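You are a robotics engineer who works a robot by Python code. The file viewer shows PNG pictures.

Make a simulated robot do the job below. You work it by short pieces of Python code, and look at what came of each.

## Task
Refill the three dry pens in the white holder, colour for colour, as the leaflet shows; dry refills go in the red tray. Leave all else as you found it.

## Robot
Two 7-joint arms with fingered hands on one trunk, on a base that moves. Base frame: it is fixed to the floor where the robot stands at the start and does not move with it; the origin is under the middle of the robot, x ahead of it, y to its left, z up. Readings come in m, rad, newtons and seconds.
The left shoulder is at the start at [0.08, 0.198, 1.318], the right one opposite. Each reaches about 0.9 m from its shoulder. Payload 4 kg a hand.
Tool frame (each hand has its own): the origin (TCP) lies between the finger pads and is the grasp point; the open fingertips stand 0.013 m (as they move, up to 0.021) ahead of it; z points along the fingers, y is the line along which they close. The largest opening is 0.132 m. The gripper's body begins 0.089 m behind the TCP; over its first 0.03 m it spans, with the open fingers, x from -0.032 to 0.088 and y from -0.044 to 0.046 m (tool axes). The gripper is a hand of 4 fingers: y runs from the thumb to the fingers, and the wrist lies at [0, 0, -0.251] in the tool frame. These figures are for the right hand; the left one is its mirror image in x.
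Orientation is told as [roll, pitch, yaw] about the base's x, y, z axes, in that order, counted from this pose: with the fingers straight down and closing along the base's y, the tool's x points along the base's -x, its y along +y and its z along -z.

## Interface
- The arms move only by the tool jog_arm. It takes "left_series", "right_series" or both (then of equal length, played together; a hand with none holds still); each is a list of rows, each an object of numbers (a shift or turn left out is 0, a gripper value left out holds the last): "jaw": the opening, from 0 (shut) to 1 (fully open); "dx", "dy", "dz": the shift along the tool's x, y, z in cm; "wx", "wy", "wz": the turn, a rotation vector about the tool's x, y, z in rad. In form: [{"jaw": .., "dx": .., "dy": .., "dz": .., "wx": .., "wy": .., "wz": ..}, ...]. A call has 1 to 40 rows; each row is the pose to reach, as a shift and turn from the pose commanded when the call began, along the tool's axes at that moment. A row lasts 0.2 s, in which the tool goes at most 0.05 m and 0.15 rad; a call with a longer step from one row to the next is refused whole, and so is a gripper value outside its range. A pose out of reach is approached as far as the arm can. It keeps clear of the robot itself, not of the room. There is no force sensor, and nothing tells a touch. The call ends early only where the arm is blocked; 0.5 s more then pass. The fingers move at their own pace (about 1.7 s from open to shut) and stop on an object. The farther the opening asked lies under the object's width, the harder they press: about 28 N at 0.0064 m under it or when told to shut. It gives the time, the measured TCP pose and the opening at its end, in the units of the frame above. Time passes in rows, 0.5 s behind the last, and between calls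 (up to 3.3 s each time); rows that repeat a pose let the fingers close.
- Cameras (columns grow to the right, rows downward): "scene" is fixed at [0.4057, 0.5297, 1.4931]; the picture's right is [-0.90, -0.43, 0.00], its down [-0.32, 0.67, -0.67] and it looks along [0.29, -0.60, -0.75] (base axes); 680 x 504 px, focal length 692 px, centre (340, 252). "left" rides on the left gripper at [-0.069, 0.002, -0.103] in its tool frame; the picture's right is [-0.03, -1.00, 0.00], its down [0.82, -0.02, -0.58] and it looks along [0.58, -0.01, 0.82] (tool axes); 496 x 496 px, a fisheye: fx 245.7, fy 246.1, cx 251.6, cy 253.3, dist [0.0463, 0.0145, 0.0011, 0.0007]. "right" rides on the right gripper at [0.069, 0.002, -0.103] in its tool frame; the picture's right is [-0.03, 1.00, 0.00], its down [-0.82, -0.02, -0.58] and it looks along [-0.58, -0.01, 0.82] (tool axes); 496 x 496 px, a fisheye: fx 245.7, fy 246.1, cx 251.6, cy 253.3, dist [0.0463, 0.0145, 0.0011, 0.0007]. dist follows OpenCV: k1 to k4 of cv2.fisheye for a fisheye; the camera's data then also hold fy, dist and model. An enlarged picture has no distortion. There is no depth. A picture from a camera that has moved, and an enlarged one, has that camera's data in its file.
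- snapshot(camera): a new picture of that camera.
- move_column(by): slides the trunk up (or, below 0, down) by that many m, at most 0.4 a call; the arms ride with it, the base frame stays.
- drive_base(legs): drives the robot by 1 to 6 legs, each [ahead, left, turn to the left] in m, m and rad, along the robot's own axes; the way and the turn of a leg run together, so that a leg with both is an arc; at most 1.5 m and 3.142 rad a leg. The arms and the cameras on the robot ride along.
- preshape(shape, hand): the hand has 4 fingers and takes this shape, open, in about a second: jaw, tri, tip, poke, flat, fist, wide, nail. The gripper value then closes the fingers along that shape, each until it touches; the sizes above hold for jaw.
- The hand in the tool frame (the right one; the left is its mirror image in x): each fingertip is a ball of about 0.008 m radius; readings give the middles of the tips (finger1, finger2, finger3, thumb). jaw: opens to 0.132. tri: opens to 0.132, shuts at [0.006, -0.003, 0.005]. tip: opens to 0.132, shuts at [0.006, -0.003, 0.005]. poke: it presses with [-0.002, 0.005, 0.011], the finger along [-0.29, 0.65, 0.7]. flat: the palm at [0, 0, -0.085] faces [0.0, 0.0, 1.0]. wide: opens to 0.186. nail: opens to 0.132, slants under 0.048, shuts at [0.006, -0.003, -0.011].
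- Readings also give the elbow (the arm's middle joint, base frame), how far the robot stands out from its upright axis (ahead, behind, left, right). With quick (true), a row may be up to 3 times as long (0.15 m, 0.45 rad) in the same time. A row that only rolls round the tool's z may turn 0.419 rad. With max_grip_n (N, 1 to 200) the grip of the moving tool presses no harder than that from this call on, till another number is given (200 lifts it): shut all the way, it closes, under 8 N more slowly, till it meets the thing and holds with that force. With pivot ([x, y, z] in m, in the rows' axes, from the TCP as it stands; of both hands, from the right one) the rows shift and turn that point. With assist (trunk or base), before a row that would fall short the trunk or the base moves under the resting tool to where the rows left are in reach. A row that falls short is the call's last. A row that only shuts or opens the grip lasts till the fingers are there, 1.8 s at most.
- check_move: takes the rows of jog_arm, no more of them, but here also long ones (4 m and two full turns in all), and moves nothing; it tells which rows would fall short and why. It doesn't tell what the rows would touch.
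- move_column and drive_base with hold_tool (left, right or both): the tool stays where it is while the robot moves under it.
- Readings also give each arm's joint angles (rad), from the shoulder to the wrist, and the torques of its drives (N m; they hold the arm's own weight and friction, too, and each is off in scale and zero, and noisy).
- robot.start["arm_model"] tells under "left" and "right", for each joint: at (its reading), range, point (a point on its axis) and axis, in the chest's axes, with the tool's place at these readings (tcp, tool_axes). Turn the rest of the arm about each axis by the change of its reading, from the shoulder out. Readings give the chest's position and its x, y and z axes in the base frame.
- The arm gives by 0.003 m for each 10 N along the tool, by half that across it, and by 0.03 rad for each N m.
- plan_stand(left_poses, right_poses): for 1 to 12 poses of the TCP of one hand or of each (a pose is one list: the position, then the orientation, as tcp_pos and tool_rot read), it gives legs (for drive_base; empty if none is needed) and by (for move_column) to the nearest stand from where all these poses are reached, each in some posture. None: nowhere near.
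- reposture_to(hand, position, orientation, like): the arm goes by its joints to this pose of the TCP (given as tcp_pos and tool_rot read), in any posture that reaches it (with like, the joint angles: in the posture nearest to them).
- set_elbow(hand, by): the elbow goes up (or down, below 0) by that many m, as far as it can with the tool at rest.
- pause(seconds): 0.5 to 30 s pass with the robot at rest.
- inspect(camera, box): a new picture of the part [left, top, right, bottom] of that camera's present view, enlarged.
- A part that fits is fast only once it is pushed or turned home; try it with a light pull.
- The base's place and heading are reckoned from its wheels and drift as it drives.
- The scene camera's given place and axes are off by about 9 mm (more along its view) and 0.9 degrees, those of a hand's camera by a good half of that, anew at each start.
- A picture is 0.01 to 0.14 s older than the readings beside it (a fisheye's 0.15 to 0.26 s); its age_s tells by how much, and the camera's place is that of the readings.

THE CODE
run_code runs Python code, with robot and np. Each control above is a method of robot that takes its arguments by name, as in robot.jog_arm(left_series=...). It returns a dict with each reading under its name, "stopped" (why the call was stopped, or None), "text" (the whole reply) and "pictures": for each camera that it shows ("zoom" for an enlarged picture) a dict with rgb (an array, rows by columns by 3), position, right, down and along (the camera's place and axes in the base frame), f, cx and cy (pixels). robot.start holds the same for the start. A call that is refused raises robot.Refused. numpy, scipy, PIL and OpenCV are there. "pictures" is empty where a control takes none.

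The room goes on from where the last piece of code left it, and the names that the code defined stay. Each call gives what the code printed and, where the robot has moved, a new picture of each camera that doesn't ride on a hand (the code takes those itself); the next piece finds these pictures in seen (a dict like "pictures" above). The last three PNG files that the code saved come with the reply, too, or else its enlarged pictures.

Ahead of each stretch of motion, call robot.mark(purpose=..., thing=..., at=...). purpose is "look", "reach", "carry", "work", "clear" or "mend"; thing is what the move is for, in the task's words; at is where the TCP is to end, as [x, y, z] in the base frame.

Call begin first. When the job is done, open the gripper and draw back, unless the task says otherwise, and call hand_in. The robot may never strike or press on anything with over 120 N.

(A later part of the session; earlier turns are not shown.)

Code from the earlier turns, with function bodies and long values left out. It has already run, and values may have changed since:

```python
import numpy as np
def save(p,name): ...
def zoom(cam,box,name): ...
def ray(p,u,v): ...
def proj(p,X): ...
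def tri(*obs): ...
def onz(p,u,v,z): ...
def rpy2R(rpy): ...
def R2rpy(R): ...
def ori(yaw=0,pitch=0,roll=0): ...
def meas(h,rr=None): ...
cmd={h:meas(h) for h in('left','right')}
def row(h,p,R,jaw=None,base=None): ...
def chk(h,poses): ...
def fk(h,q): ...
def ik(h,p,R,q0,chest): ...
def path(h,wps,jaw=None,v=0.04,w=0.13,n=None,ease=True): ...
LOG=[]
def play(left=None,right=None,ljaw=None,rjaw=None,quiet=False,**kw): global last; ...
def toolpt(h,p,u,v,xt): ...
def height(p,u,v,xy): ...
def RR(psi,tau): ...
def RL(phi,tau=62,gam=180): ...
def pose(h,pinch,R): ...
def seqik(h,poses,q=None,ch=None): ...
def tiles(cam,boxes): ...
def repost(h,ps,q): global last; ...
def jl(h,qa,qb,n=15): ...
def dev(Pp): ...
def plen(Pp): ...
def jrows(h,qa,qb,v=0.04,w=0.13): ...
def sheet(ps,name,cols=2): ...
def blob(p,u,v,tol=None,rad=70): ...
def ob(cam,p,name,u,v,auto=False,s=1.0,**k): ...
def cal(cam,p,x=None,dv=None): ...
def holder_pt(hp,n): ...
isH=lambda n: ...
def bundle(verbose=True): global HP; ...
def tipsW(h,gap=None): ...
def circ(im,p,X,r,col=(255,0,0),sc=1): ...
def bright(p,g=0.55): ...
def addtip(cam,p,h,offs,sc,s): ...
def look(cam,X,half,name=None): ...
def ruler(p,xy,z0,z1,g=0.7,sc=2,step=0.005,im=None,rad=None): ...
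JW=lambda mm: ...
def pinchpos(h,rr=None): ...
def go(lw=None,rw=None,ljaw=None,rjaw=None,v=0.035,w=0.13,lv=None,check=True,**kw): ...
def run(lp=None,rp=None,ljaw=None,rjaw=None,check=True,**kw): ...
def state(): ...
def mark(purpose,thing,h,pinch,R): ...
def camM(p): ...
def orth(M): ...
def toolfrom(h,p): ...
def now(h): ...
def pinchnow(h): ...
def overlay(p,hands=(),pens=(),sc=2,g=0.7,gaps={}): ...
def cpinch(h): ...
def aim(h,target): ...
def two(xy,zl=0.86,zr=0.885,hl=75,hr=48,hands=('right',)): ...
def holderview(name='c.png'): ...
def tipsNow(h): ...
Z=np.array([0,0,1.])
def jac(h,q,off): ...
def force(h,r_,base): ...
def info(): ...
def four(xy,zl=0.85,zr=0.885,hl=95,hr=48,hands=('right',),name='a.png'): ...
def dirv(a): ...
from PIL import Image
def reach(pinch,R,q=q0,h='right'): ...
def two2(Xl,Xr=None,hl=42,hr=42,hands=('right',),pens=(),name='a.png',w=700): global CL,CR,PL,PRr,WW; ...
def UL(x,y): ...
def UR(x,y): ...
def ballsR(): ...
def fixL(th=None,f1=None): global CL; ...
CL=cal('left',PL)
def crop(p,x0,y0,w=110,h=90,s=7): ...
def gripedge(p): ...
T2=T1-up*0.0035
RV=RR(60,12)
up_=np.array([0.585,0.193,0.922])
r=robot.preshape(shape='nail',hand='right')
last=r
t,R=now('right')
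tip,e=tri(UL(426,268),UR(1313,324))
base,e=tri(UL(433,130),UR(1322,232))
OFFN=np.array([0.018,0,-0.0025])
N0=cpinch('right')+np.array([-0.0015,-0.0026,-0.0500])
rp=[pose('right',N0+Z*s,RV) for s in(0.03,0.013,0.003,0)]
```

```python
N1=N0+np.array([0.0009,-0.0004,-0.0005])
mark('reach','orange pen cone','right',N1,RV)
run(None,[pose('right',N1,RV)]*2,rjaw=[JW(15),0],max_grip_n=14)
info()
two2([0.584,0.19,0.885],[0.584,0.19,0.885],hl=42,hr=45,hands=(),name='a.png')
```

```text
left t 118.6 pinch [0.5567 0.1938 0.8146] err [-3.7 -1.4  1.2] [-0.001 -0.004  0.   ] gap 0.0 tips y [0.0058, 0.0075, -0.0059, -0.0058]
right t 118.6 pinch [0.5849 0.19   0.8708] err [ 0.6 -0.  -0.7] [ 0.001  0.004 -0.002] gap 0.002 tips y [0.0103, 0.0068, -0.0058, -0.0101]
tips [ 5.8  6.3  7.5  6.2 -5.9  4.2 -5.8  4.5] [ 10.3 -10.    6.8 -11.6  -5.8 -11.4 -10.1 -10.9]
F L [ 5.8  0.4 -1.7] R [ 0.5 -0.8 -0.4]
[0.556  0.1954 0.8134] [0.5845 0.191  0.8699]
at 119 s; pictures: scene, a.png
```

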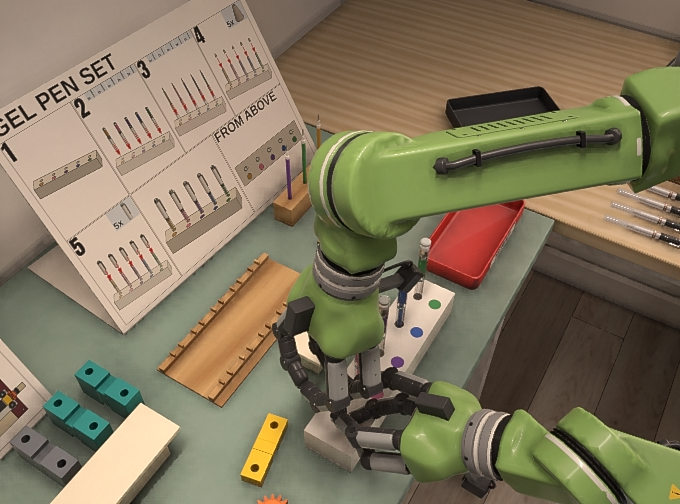

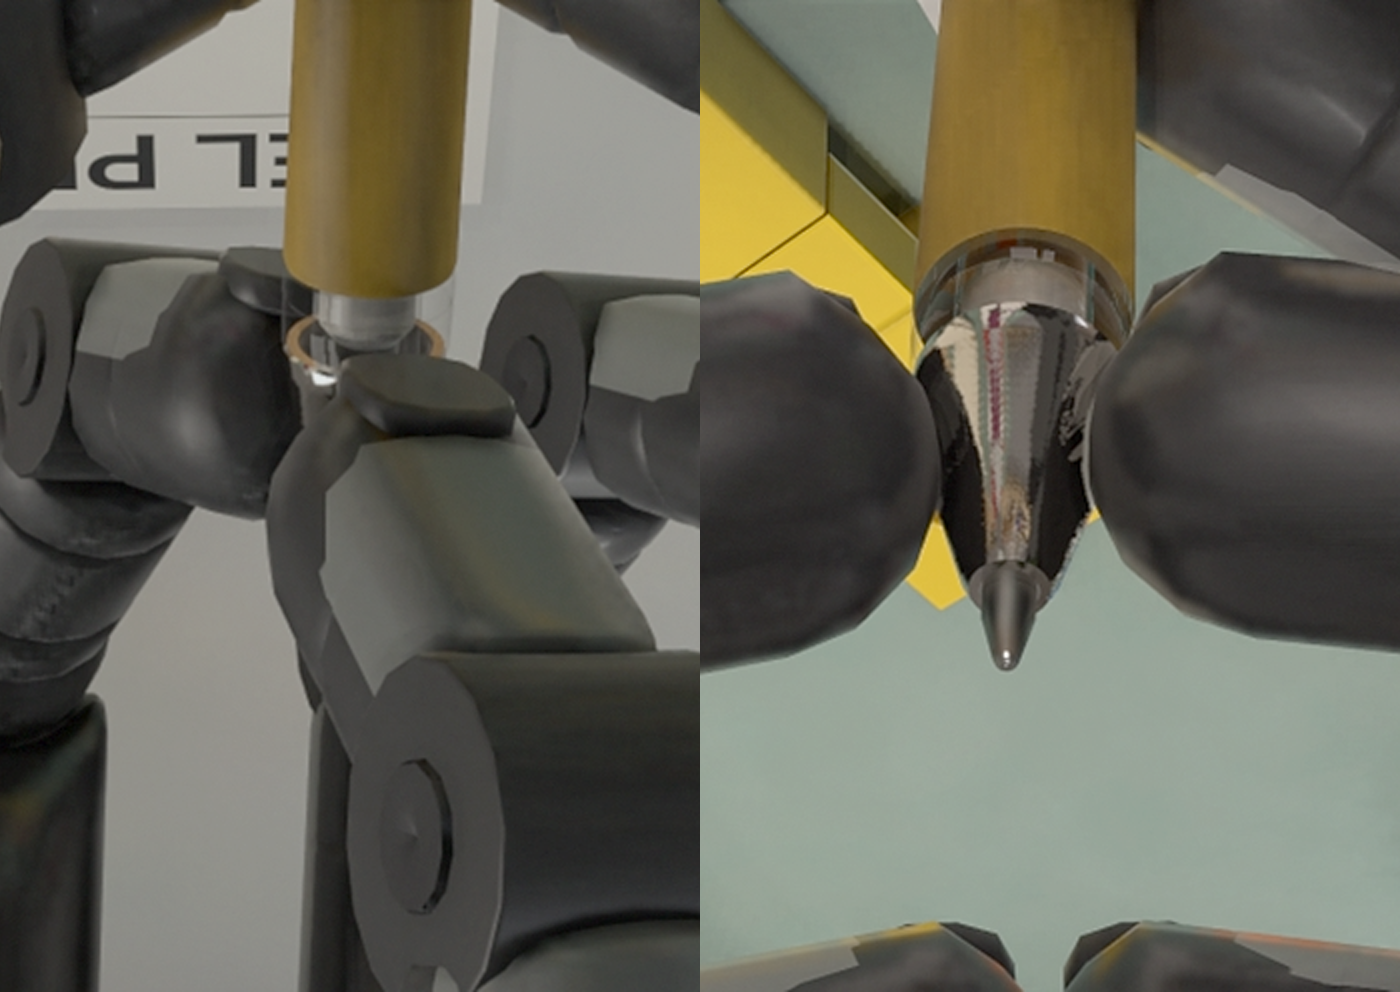

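```python
upn=np.array([0.055,-0.035,1.0])
mark('work','orange pen cone: pull it off','right',N1+upn*0.005,RV)
run(None,[pose('right',N1+upn*0.005,RV)],rjaw=0)
info()
two2([0.584,0.19,0.885],[0.584,0.19,0.885],hl=42,hr=45,hands=(),name='a.png')
```

```text
left t 119.3 pinch [0.5569 0.1939 0.8146] err [-3.5 -1.3  1.2] [-0.001 -0.004  0.001] gap 0.0 tips y [0.0058, 0.0075, -0.0059, -0.0058]
right t 119.3 pinch [0.5844 0.19   0.8765] err [-0.3  0.1 -0. ] [ 0.002  0.003 -0.002] gap 0.0001 tips y [0.0096, 0.0062, -0.0056, -0.0087]
tips [ 5.8  6.3  7.5  6.2 -5.9  4.2 -5.8  4.5] [  9.6 -11.1   6.2 -13.5  -5.6 -12.9  -8.7 -11.4]
F L [ 5.5 -0.  -1.8] R [ 1.2 -0.3  0.5]
[0.5562 0.1957 0.8134] [0.5842 0.1899 0.8765]
at 120 s; pictures: scene, a.png
```

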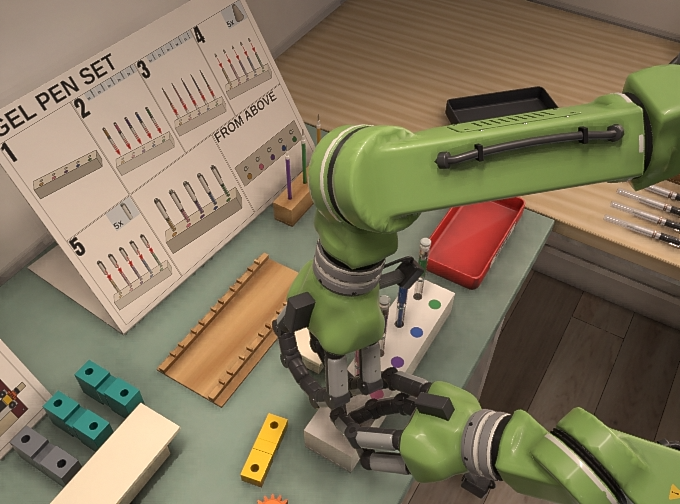

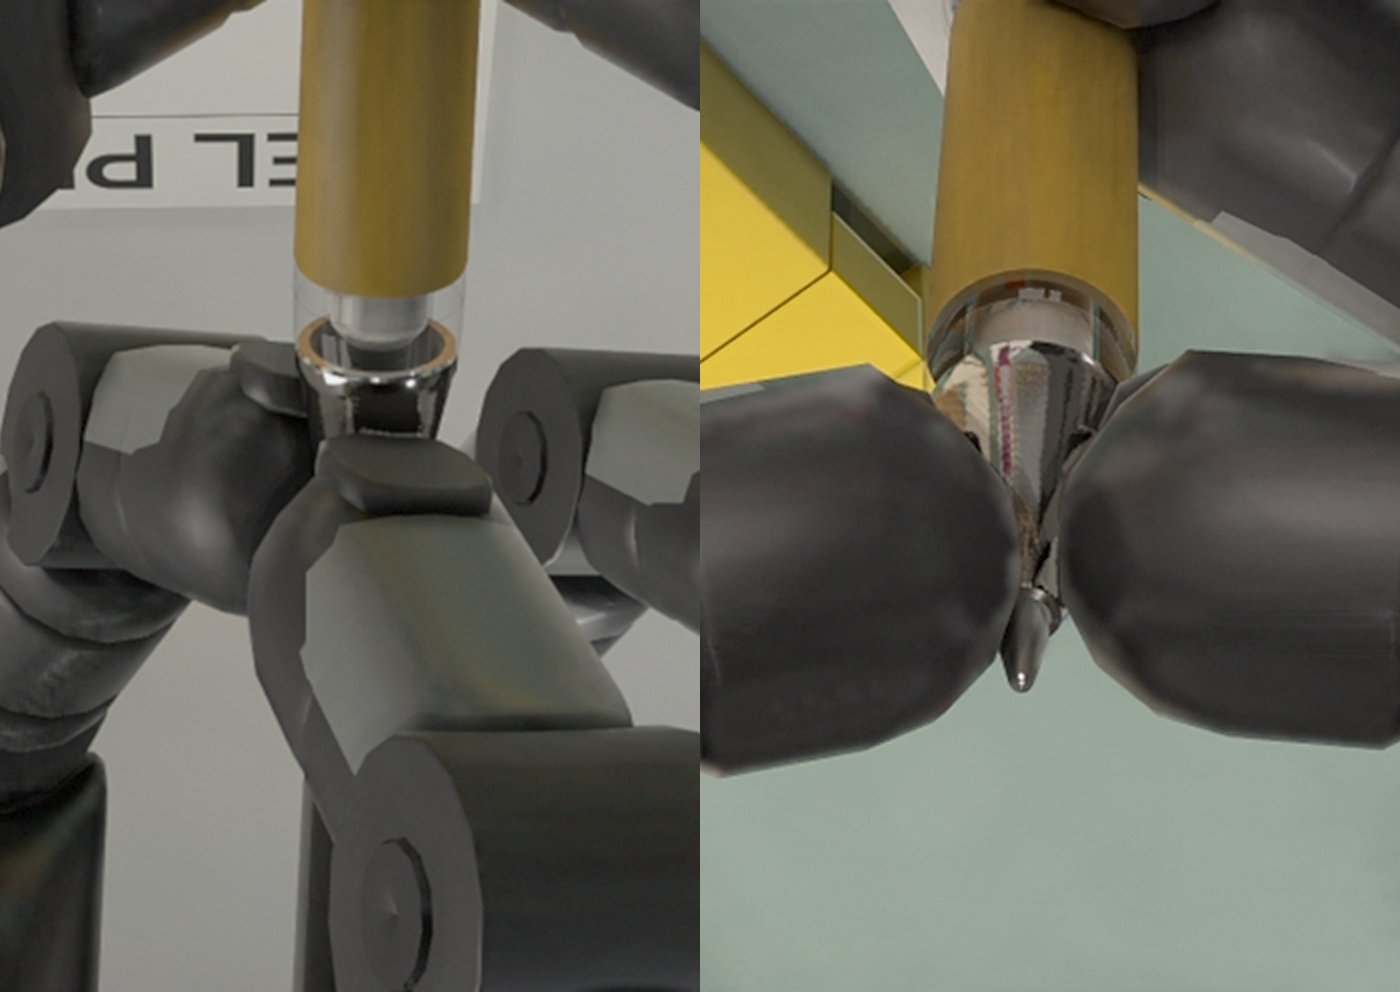

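```python
RV2=RR(60,9)
def npose(P,R): return (np.array(P)-R@OFFN,R)
NP1=pose('right',N1,RV)[0]+RV@OFFN      # commanded nail point of the last closing
NP2=NP1+np.array([0.0002,0.0004,-0.0022])
robot.mark(purpose='mend',thing='orange pen cone: nails under its rim',at=list(map(float,npose(NP2,RV2)[0])))
rp=[cmd['right'],npose(NP2+Z*0.002,RV2),npose(NP2,RV2),npose(NP2,RV2),npose(NP2,RV2)]
run(None,rp,rjaw=[JW(13)]*4+[0],max_grip_n=200)
info()
two2([0.584,0.19,0.885],[0.584,0.19,0.885],hl=42,hr=45,hands=(),name='a.png')
```

```text
left t 122.5 pinch [0.5572 0.1938 0.8148] err [-3.2 -1.4  1.4] [-0.002 -0.004  0.   ] gap 0.0 tips y [0.0058, 0.0075, -0.0059, -0.0058]
right t 122.5 pinch [0.5837 0.1906 0.8698] err [-0.7  0.5  0.6] [ 0.002 -0.001 -0.003] gap 0.0001 tips y [0.0115, 0.0055, -0.0056, -0.0087]
tips [ 5.8  6.3  7.5  6.2 -5.9  4.2 -5.8  4.5] [ 11.5  -9.7   5.5 -12.9  -5.6 -12.9  -8.7 -11.4]
F L [ 6.2  0.  -2.8] R [ 0.6  0.  -0.2]
[0.5565 0.1956 0.8136] [0.5845 0.1894 0.8706]
at 122 s; pictures: scene, a.png
```

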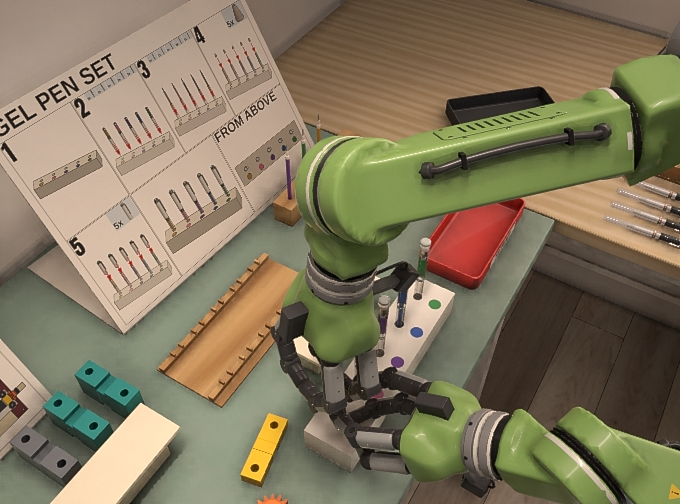

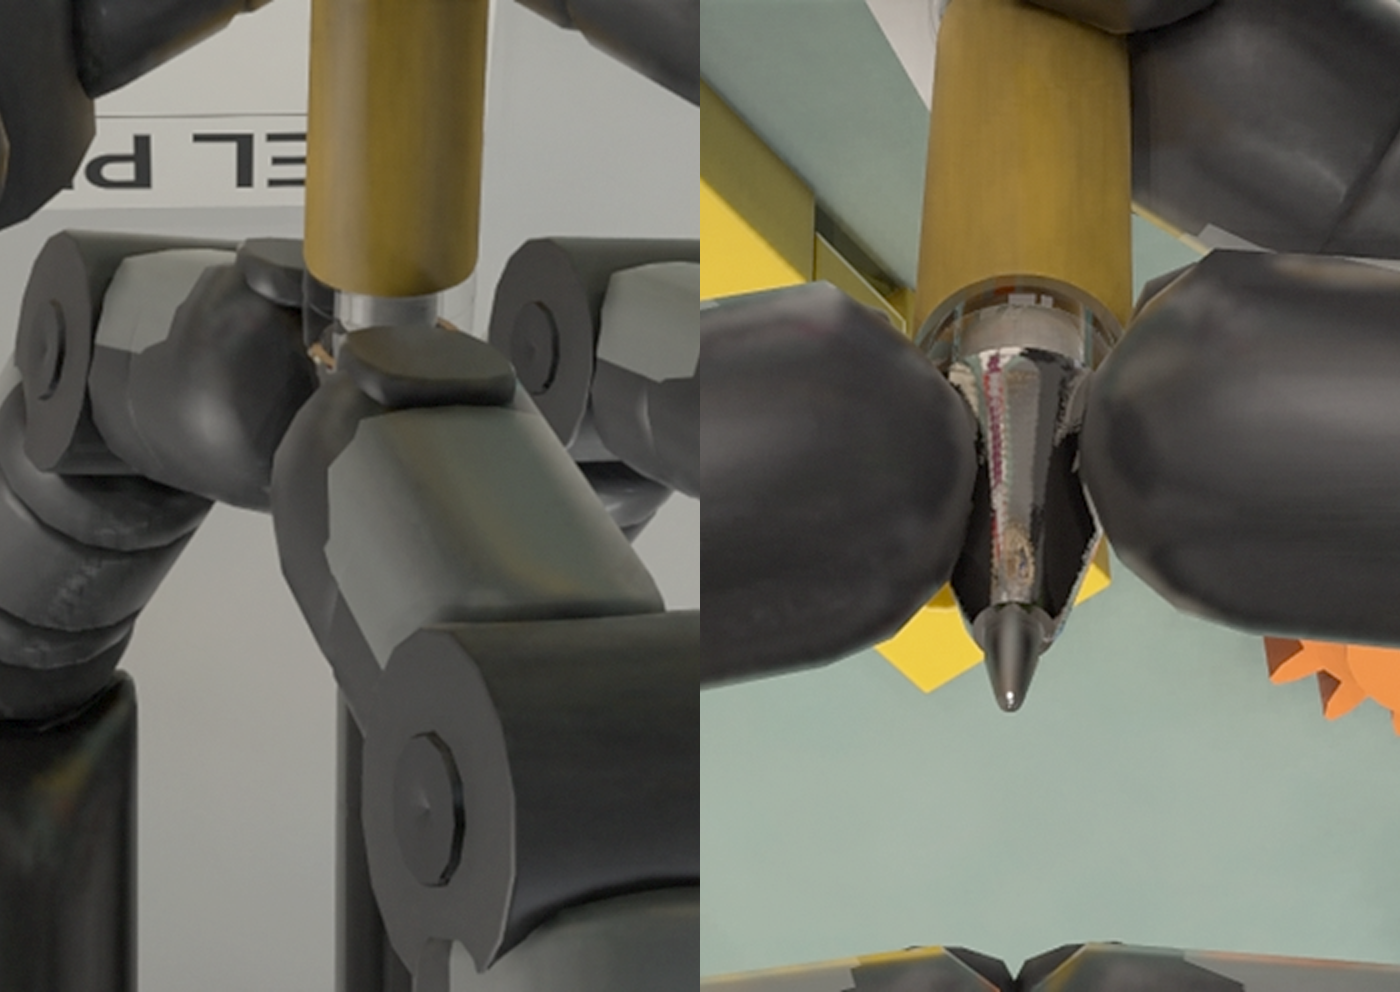

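```python
robot.mark(purpose='work',thing='orange pen cone: pull it off',at=list(map(float,npose(NP2+upn*0.012,RV2)[0])))
run(None,[npose(NP2+upn*0.0015,RV2),npose(NP2+upn*0.003,RV2)],rjaw=0)
info()
two2([0.584,0.19,0.885],[0.584,0.19,0.885],hl=42,hr=45,hands=(),name='a.png')
```

```text
left t 123.4 pinch [0.5568 0.1959 0.8143] err [-3.6  0.7  0.9] [-0.002 -0.004  0.   ] gap 0.0 tips y [0.0058, 0.0075, -0.0075, -0.0058]
right t 123.4 pinch [0.5853 0.1924 0.8704] err [ 0.7  2.4 -1.8] [ 0.004 -0.     0.   ] gap 0.0001 tips y [0.0107, 0.0055, -0.0056, -0.0091]
tips [ 5.8  6.3  7.5  6.2 -7.5  4.  -5.8  4.5] [ 10.7  -9.9   5.5 -12.9  -5.6 -12.9  -9.1 -10.3]
F L [ 2.5  0.3 -0. ] R [ 0.8 -2.4  3.7]
[0.5561 0.1951 0.8143] [0.5856 0.1921 0.8719]
at 123 s; pictures: scene, a.png
```

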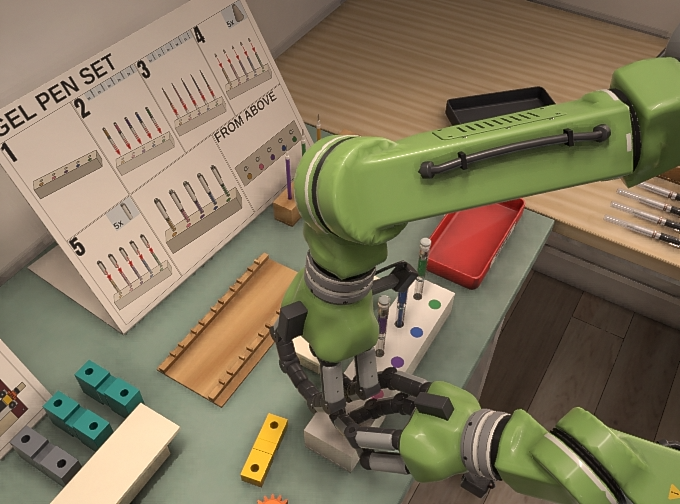

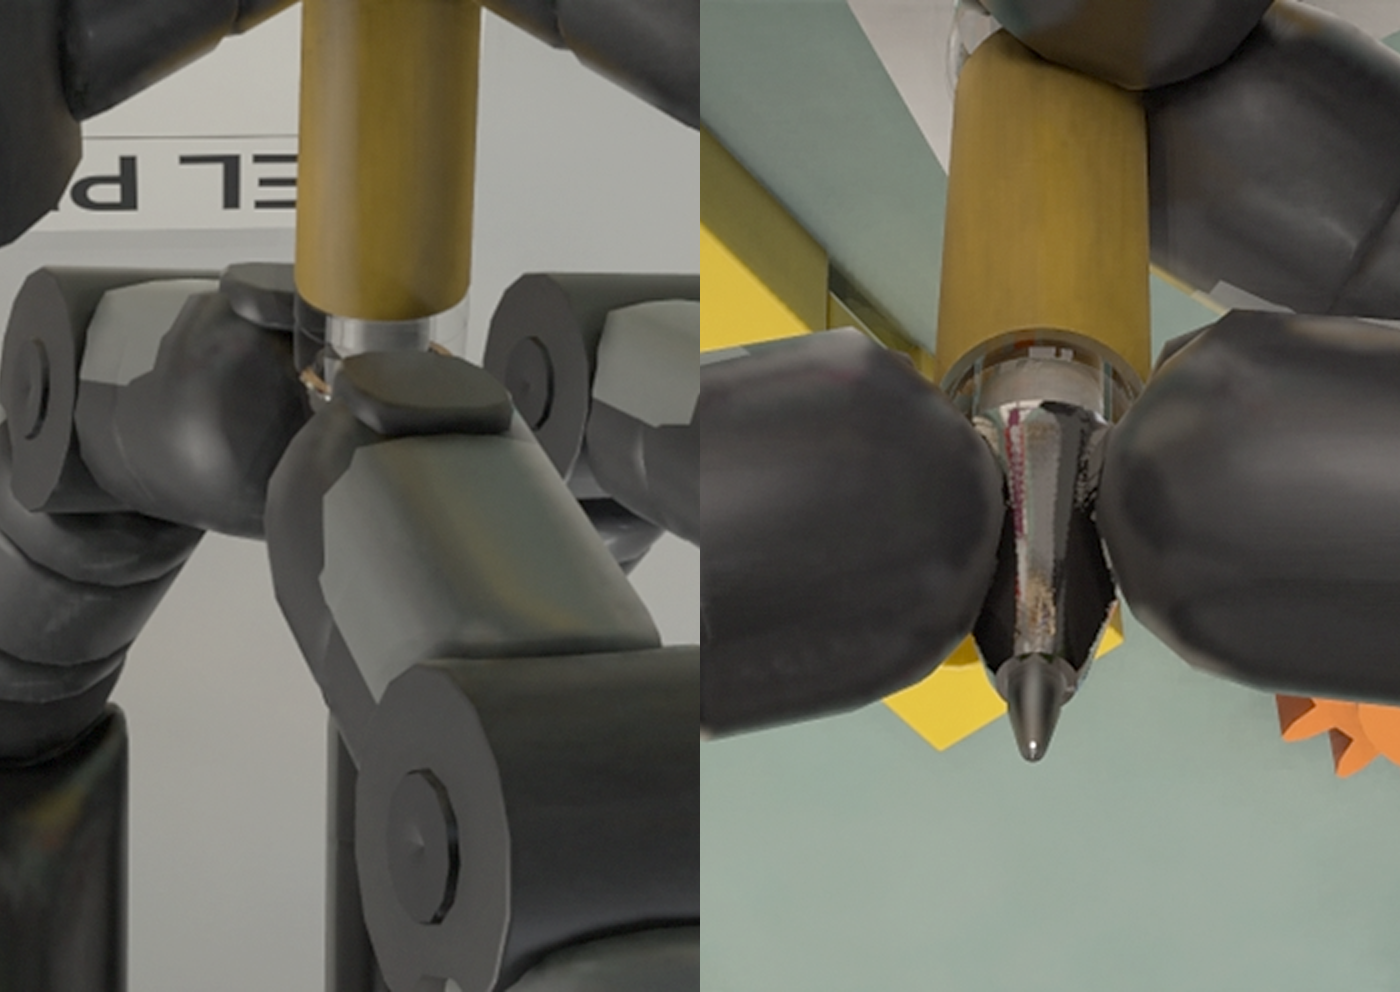

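```python
run(None,[npose(NP2+upn*0.0045,RV2),npose(NP2+upn*0.006,RV2)],rjaw=0)
info()
two2([0.584,0.19,0.885],[0.584,0.19,0.885],hl=42,hr=45,hands=(),name='a.png')
```

```text
left t 124.2 pinch [0.5568 0.1956 0.8143] err [-3.6  0.4  0.9] [-0.001 -0.004  0.   ] gap 0.0 tips y [0.0058, 0.0075, -0.0075, -0.0058]
right t 124.2 pinch [0.5841 0.1906 0.8709] err [-0.6  0.7 -4.3] [ 0.004 -0.     0.   ] gap 0.0001 tips y [0.0107, 0.0055, -0.0056, -0.009]
tips [ 5.8  6.3  7.5  6.2 -7.5  4.  -5.8  4.5] [ 10.7  -9.9   5.5 -12.9  -5.6 -12.9  -9.   -8.7]
F L [ 3.6  0.9 -1. ] R [-0.7 -2.5  8.2]
[0.5562 0.1949 0.8145] [0.5858 0.1904 0.8721]
at 124 s; pictures: scene, a.png
```

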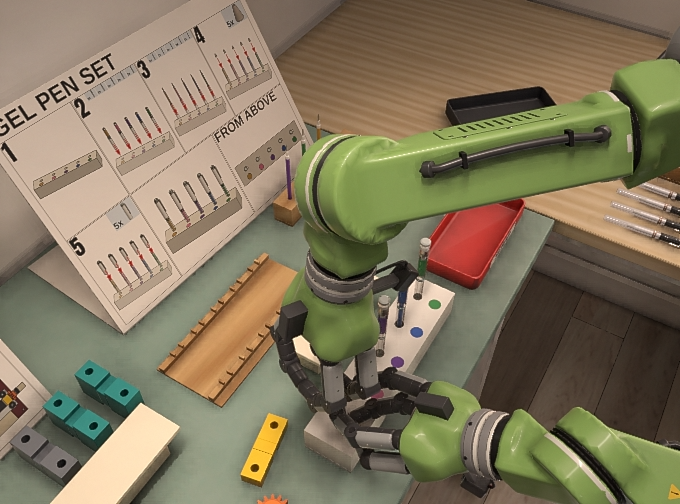

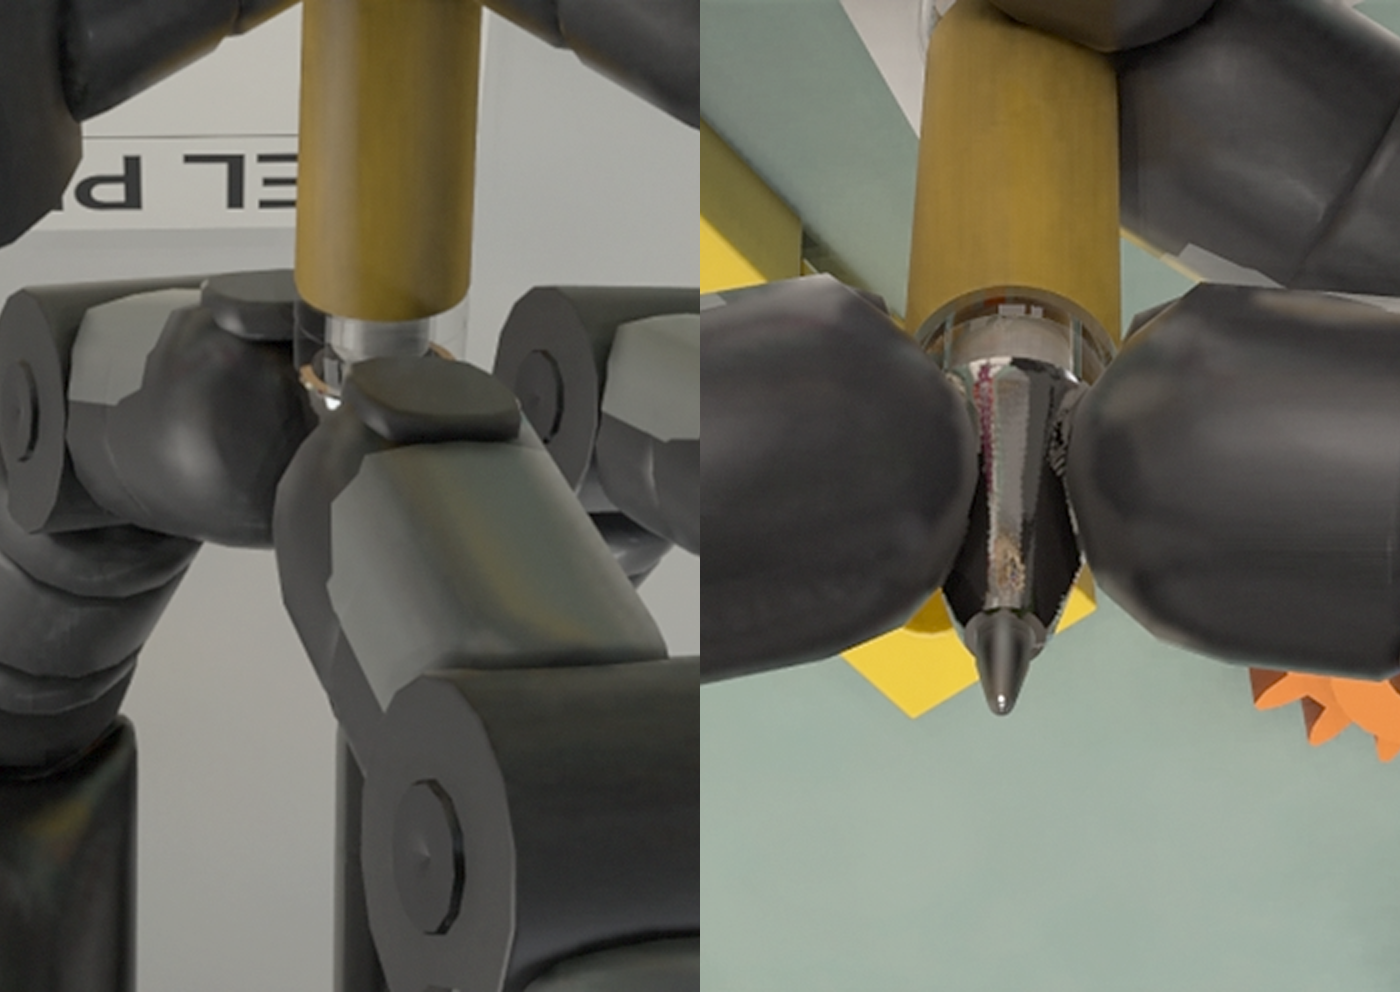

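```python
run(None,[npose(NP2+upn*0.0075,RV2),npose(NP2+upn*0.009,RV2)],rjaw=0)
info()
two2([0.584,0.19,0.885],[0.584,0.19,0.885],hl=42,hr=45,hands=(),name='a.png')
```

```text
left t 125.0 pinch [0.5568 0.1954 0.8145] err [-3.6  0.2  1.1] [-0.001 -0.004  0.001] gap 0.0 tips y [0.0058, 0.0075, -0.0075, -0.0058]
right t 125.0 pinch [0.5855 0.1915 0.8799] err [0.6 1.7 1.7] [ 0.003 -0.005 -0.001] gap 0.0001 tips y [0.0082, 0.0055, -0.0056, -0.0069]
tips [ 5.8  6.3  7.5  6.2 -7.5  4.  -5.8  4.5] [  8.2 -11.6   5.5 -12.9  -5.6 -12.9  -6.9 -11.3]
F L [ 3.9  0.5 -1.6] R [ 4.1 -0.5 -0.8]
[0.5561 0.1947 0.8145] [0.5862 0.1913 0.8802]
at 125 s; pictures: scene, a.png
```

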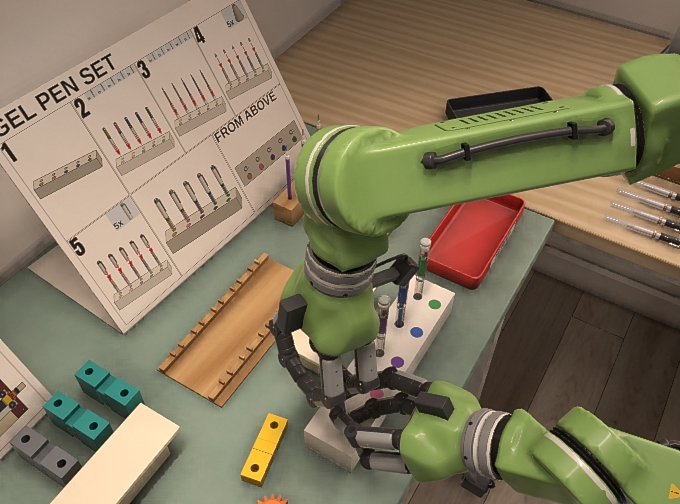

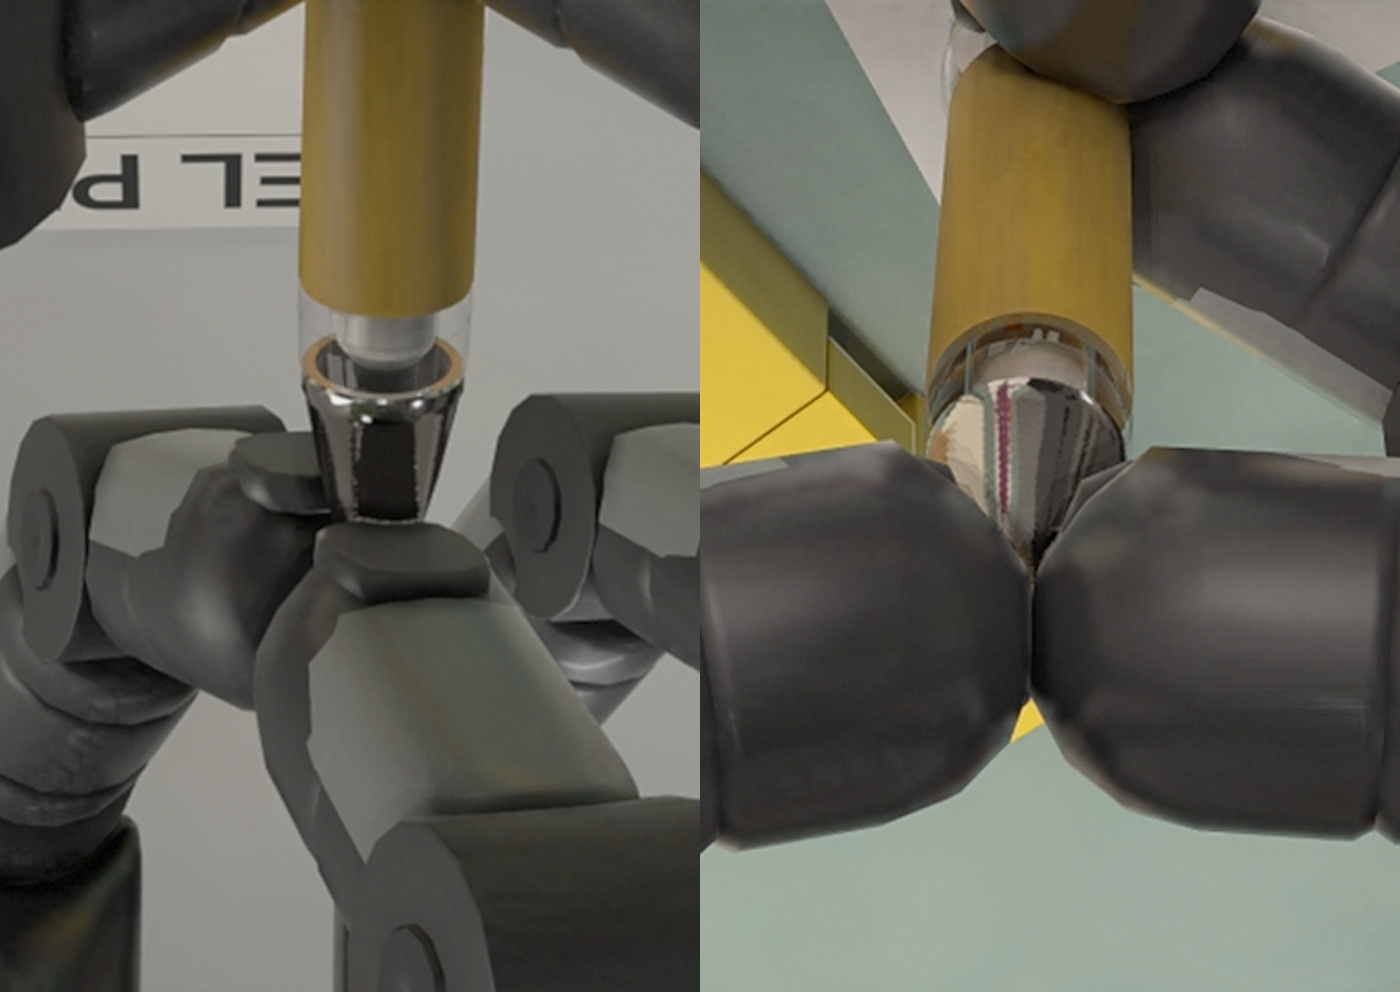

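```python
for psi in(30,60,85,95): print(psi,round(reach([0.585,0.193,0.873],RR(psi,14),np.array(last['right_joint angles']))[1],3))
NP3=NP2+upn*0.0045
robot.mark(purpose='reach',thing='orange pen cone: grip to unscrew',at=list(map(float,npose(NP3,RR(32,14))[0])))
rp=[cmd['right']]+[npose(NP3+Z*0.003*(1-i/4),RR(60-28*i/4,9+5*i/4)) for i in range(1,5)]
run(None,rp,rjaw=JW(13))
BR=np.array(last['right_joint torques'])
two2([0.584,0.19,0.885],[0.584,0.19,0.885],hl=42,hr=45,hands=(),name='a.png')
txt0=look('left',[0.582,0.193,0.826],30);ref0=look('left',[0.586,0.192,0.879],20)
```

```text
30 0.0
60 0.0
85 0.0
95 0.0
left t 127.4 pinch [0.5568 0.1956 0.8144] err [-3.6  0.4  1. ] [-0.002 -0.004  0.   ] gap 0.0 tips y [0.0058, 0.0075, -0.0075, -0.0058]
right t 127.4 pinch [0.5863 0.1894 0.8731] err [ 0.7 -0.5 -0.8] [-0.003 -0.    -0.001] gap 0.0127 tips y [0.0144, 0.0149, -0.0132, -0.0153]
at 127 s; pictures: scene, a.png
```

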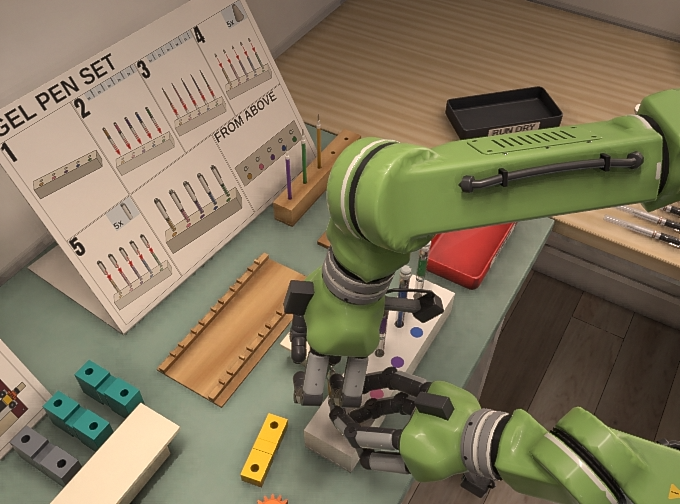

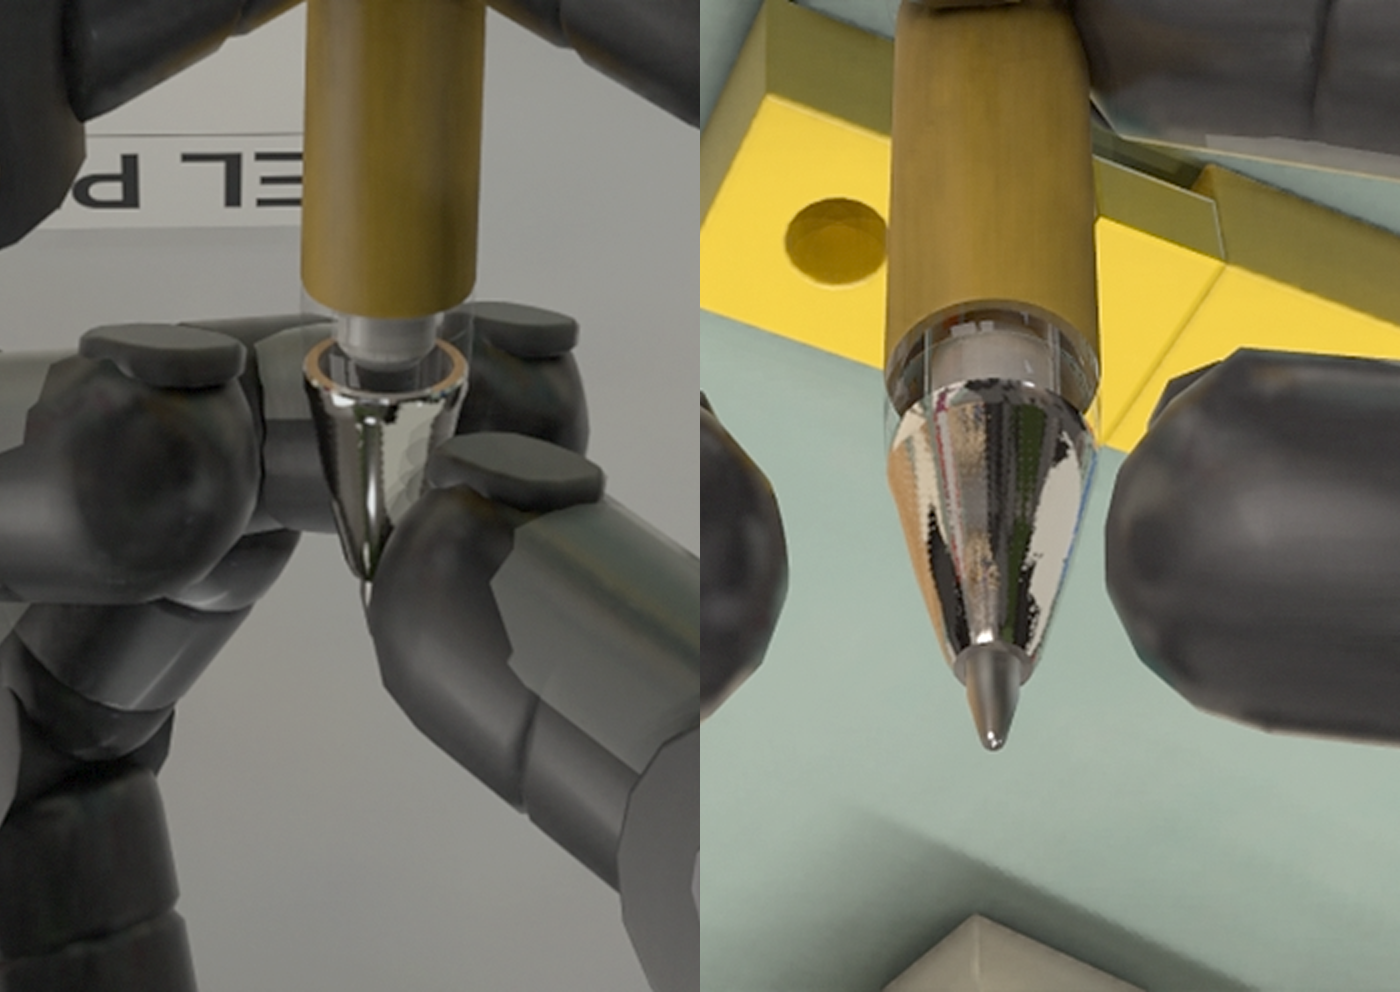

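```python
def onplane(obs,P,n):
    o,d=ray(*obs);return o+d*((P-o)@n)/(d@n)
def corr(th,f1,part,dy,half):
    t,R=now('right');y=R[:,1]
    a=onplane(UL(*th),t-y*half,y);b=onplane(UL(*f1),t+y*half,y)
    c=onplane(UL(*part),t+y*dy,y)
    print('tool coords of marks',np.round(R.T@(a-t)*1000,1),np.round(R.T@(b-t)*1000,1))
    return c-(a+b)/2
d=corr((205,372),(455,462),(386,368),0.0019,0.0098);print(d*1000)
```

```text
tool coords of marks [15.6 -9.8 -2.8] [15.8  9.8 -3. ]
[ 1.9027  3.4257 -2.3667]
at 127 s; pictures: none, as the robot has not moved
```

```python
NP4=NP3+np.array([0.0016,0.0032,-0.0008])
robot.mark(purpose='work',thing='orange pen cone: unscrew',at=list(map(float,npose(NP4,RR(92,14))[0])))
run(None,[npose(NP4,RR(32,14))]*3,rjaw=[JW(13),JW(13),0],max_grip_n=200)
info()
two2([0.584,0.19,0.885],[0.584,0.19,0.885],hl=42,hr=45,hands=(),name='a.png')
```

```text
left t 128.9 pinch [0.5568 0.1958 0.8144] err [-3.6  0.6  1. ] [-0.002 -0.004  0.   ] gap 0.0 tips y [0.0058, 0.0075, -0.0075, -0.0058]
right t 128.9 pinch [0.5869 0.1935 0.8725] err [-0.3  0.5 -0.6] [-0.003  0.002  0.002] gap 0.0007 tips y [0.0104, 0.0062, -0.0064, -0.0091]
tips [ 5.8  6.3  7.5  6.2 -7.5  4.  -5.8  4.5] [ 10.4 -10.8   6.2 -11.8  -6.4 -12.1  -9.1 -10.9]
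F L [ 6.3 -0.4 -3.1] R [ 0.7 -0.  -0.4]
[0.5562 0.195  0.8145] [0.5887 0.1934 0.8734]
at 129 s; pictures: scene, a.png
```

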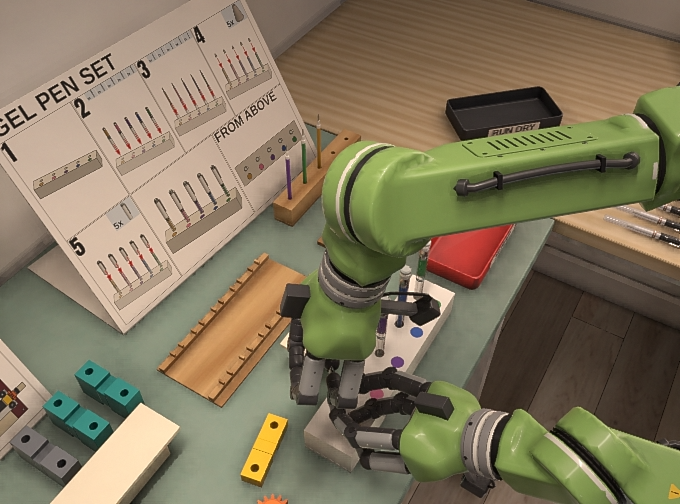

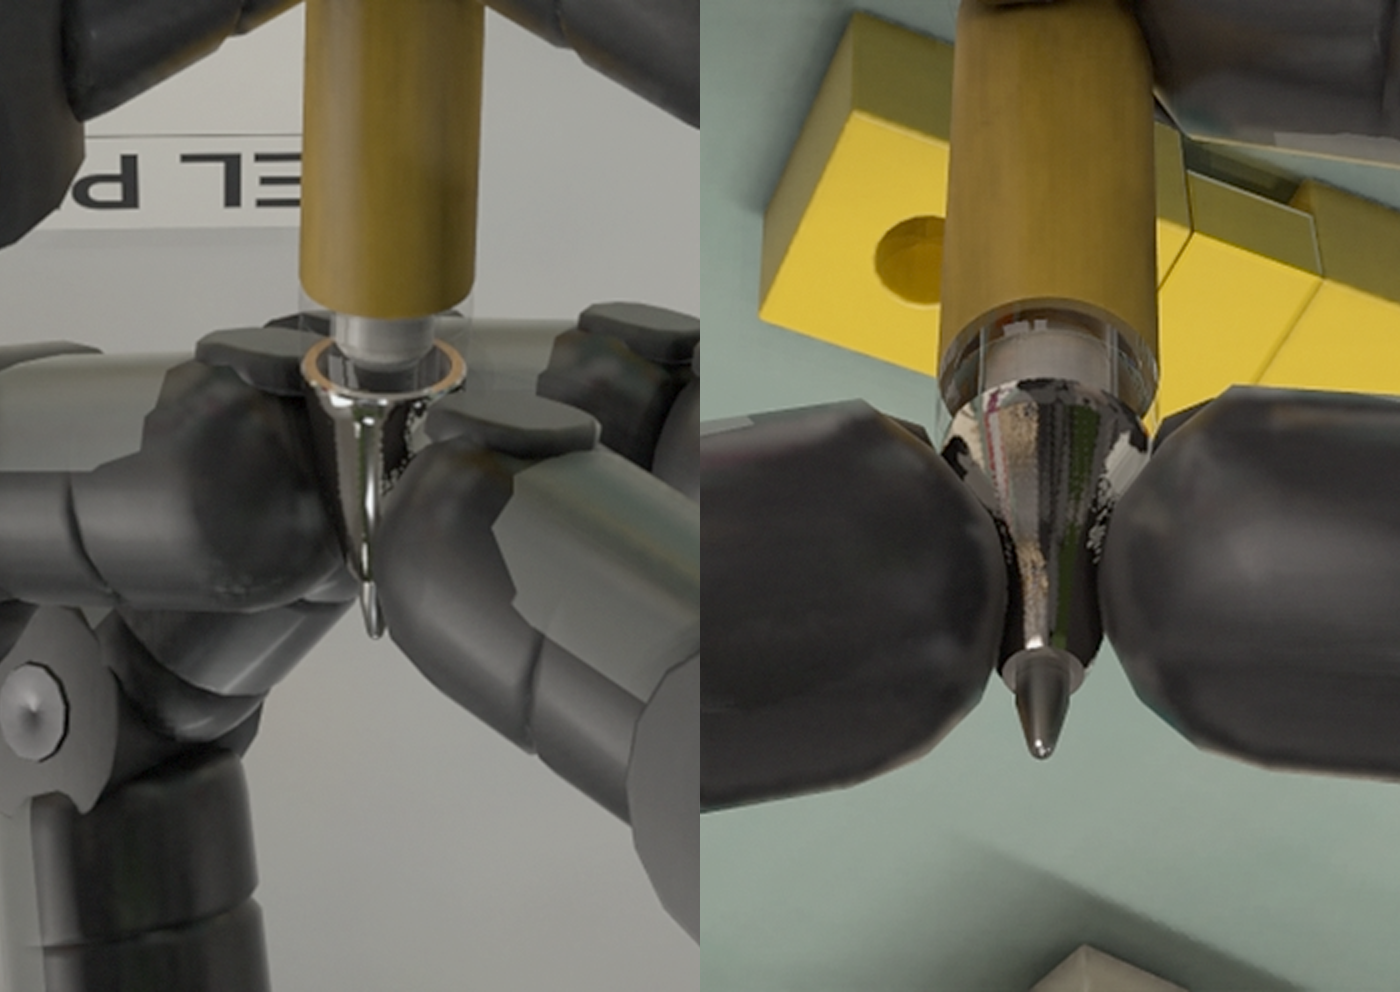

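```python
run(None,[npose(NP4-Z*0.0007*min(i,1),RR(32+60*i/8,14)) for i in range(1,9)],rjaw=0)
info()
two2([0.584,0.19,0.885],[0.584,0.19,0.885],hl=42,hr=45,hands=(),name='a.png')
txt1=look('left',[0.582,0.193,0.826],30);ref1=look('left',[0.586,0.192,0.879],20)
Image.fromarray(np.vstack([np.hstack([bright(txt0,0.7),bright(txt1,0.7)]),np.hstack([bright(ref0,0.7),bright(ref1,0.7)])])).resize((1400,1400),Image.LANCZOS).save('b.png')
```

```text
left t 131.2 pinch [0.5569 0.1957 0.8144] err [-3.5  0.5  1. ] [-0.002 -0.004  0.   ] gap 0.0 tips y [0.0058, 0.0075, -0.0075, -0.0058]
right t 131.2 pinch [0.5851 0.1938 0.8738] err [-0.5 -0.1  1.4] [-0.002  0.003  0.004] gap 0.0 tips y [0.011, 0.0049, -0.0044, -0.008]
tips [ 5.8  6.3  7.5  6.2 -7.5  4.  -5.8  4.5] [ 11.  -10.    4.9 -12.7  -4.4 -13.3  -8.  -11. ]
F L [0.2 0.3 0.8] R [ 3.9 -1.1 -2.4]
[0.5562 0.1949 0.8145] [0.585  0.1954 0.8736]
at 131 s; pictures: scene, a.png, b.png
```

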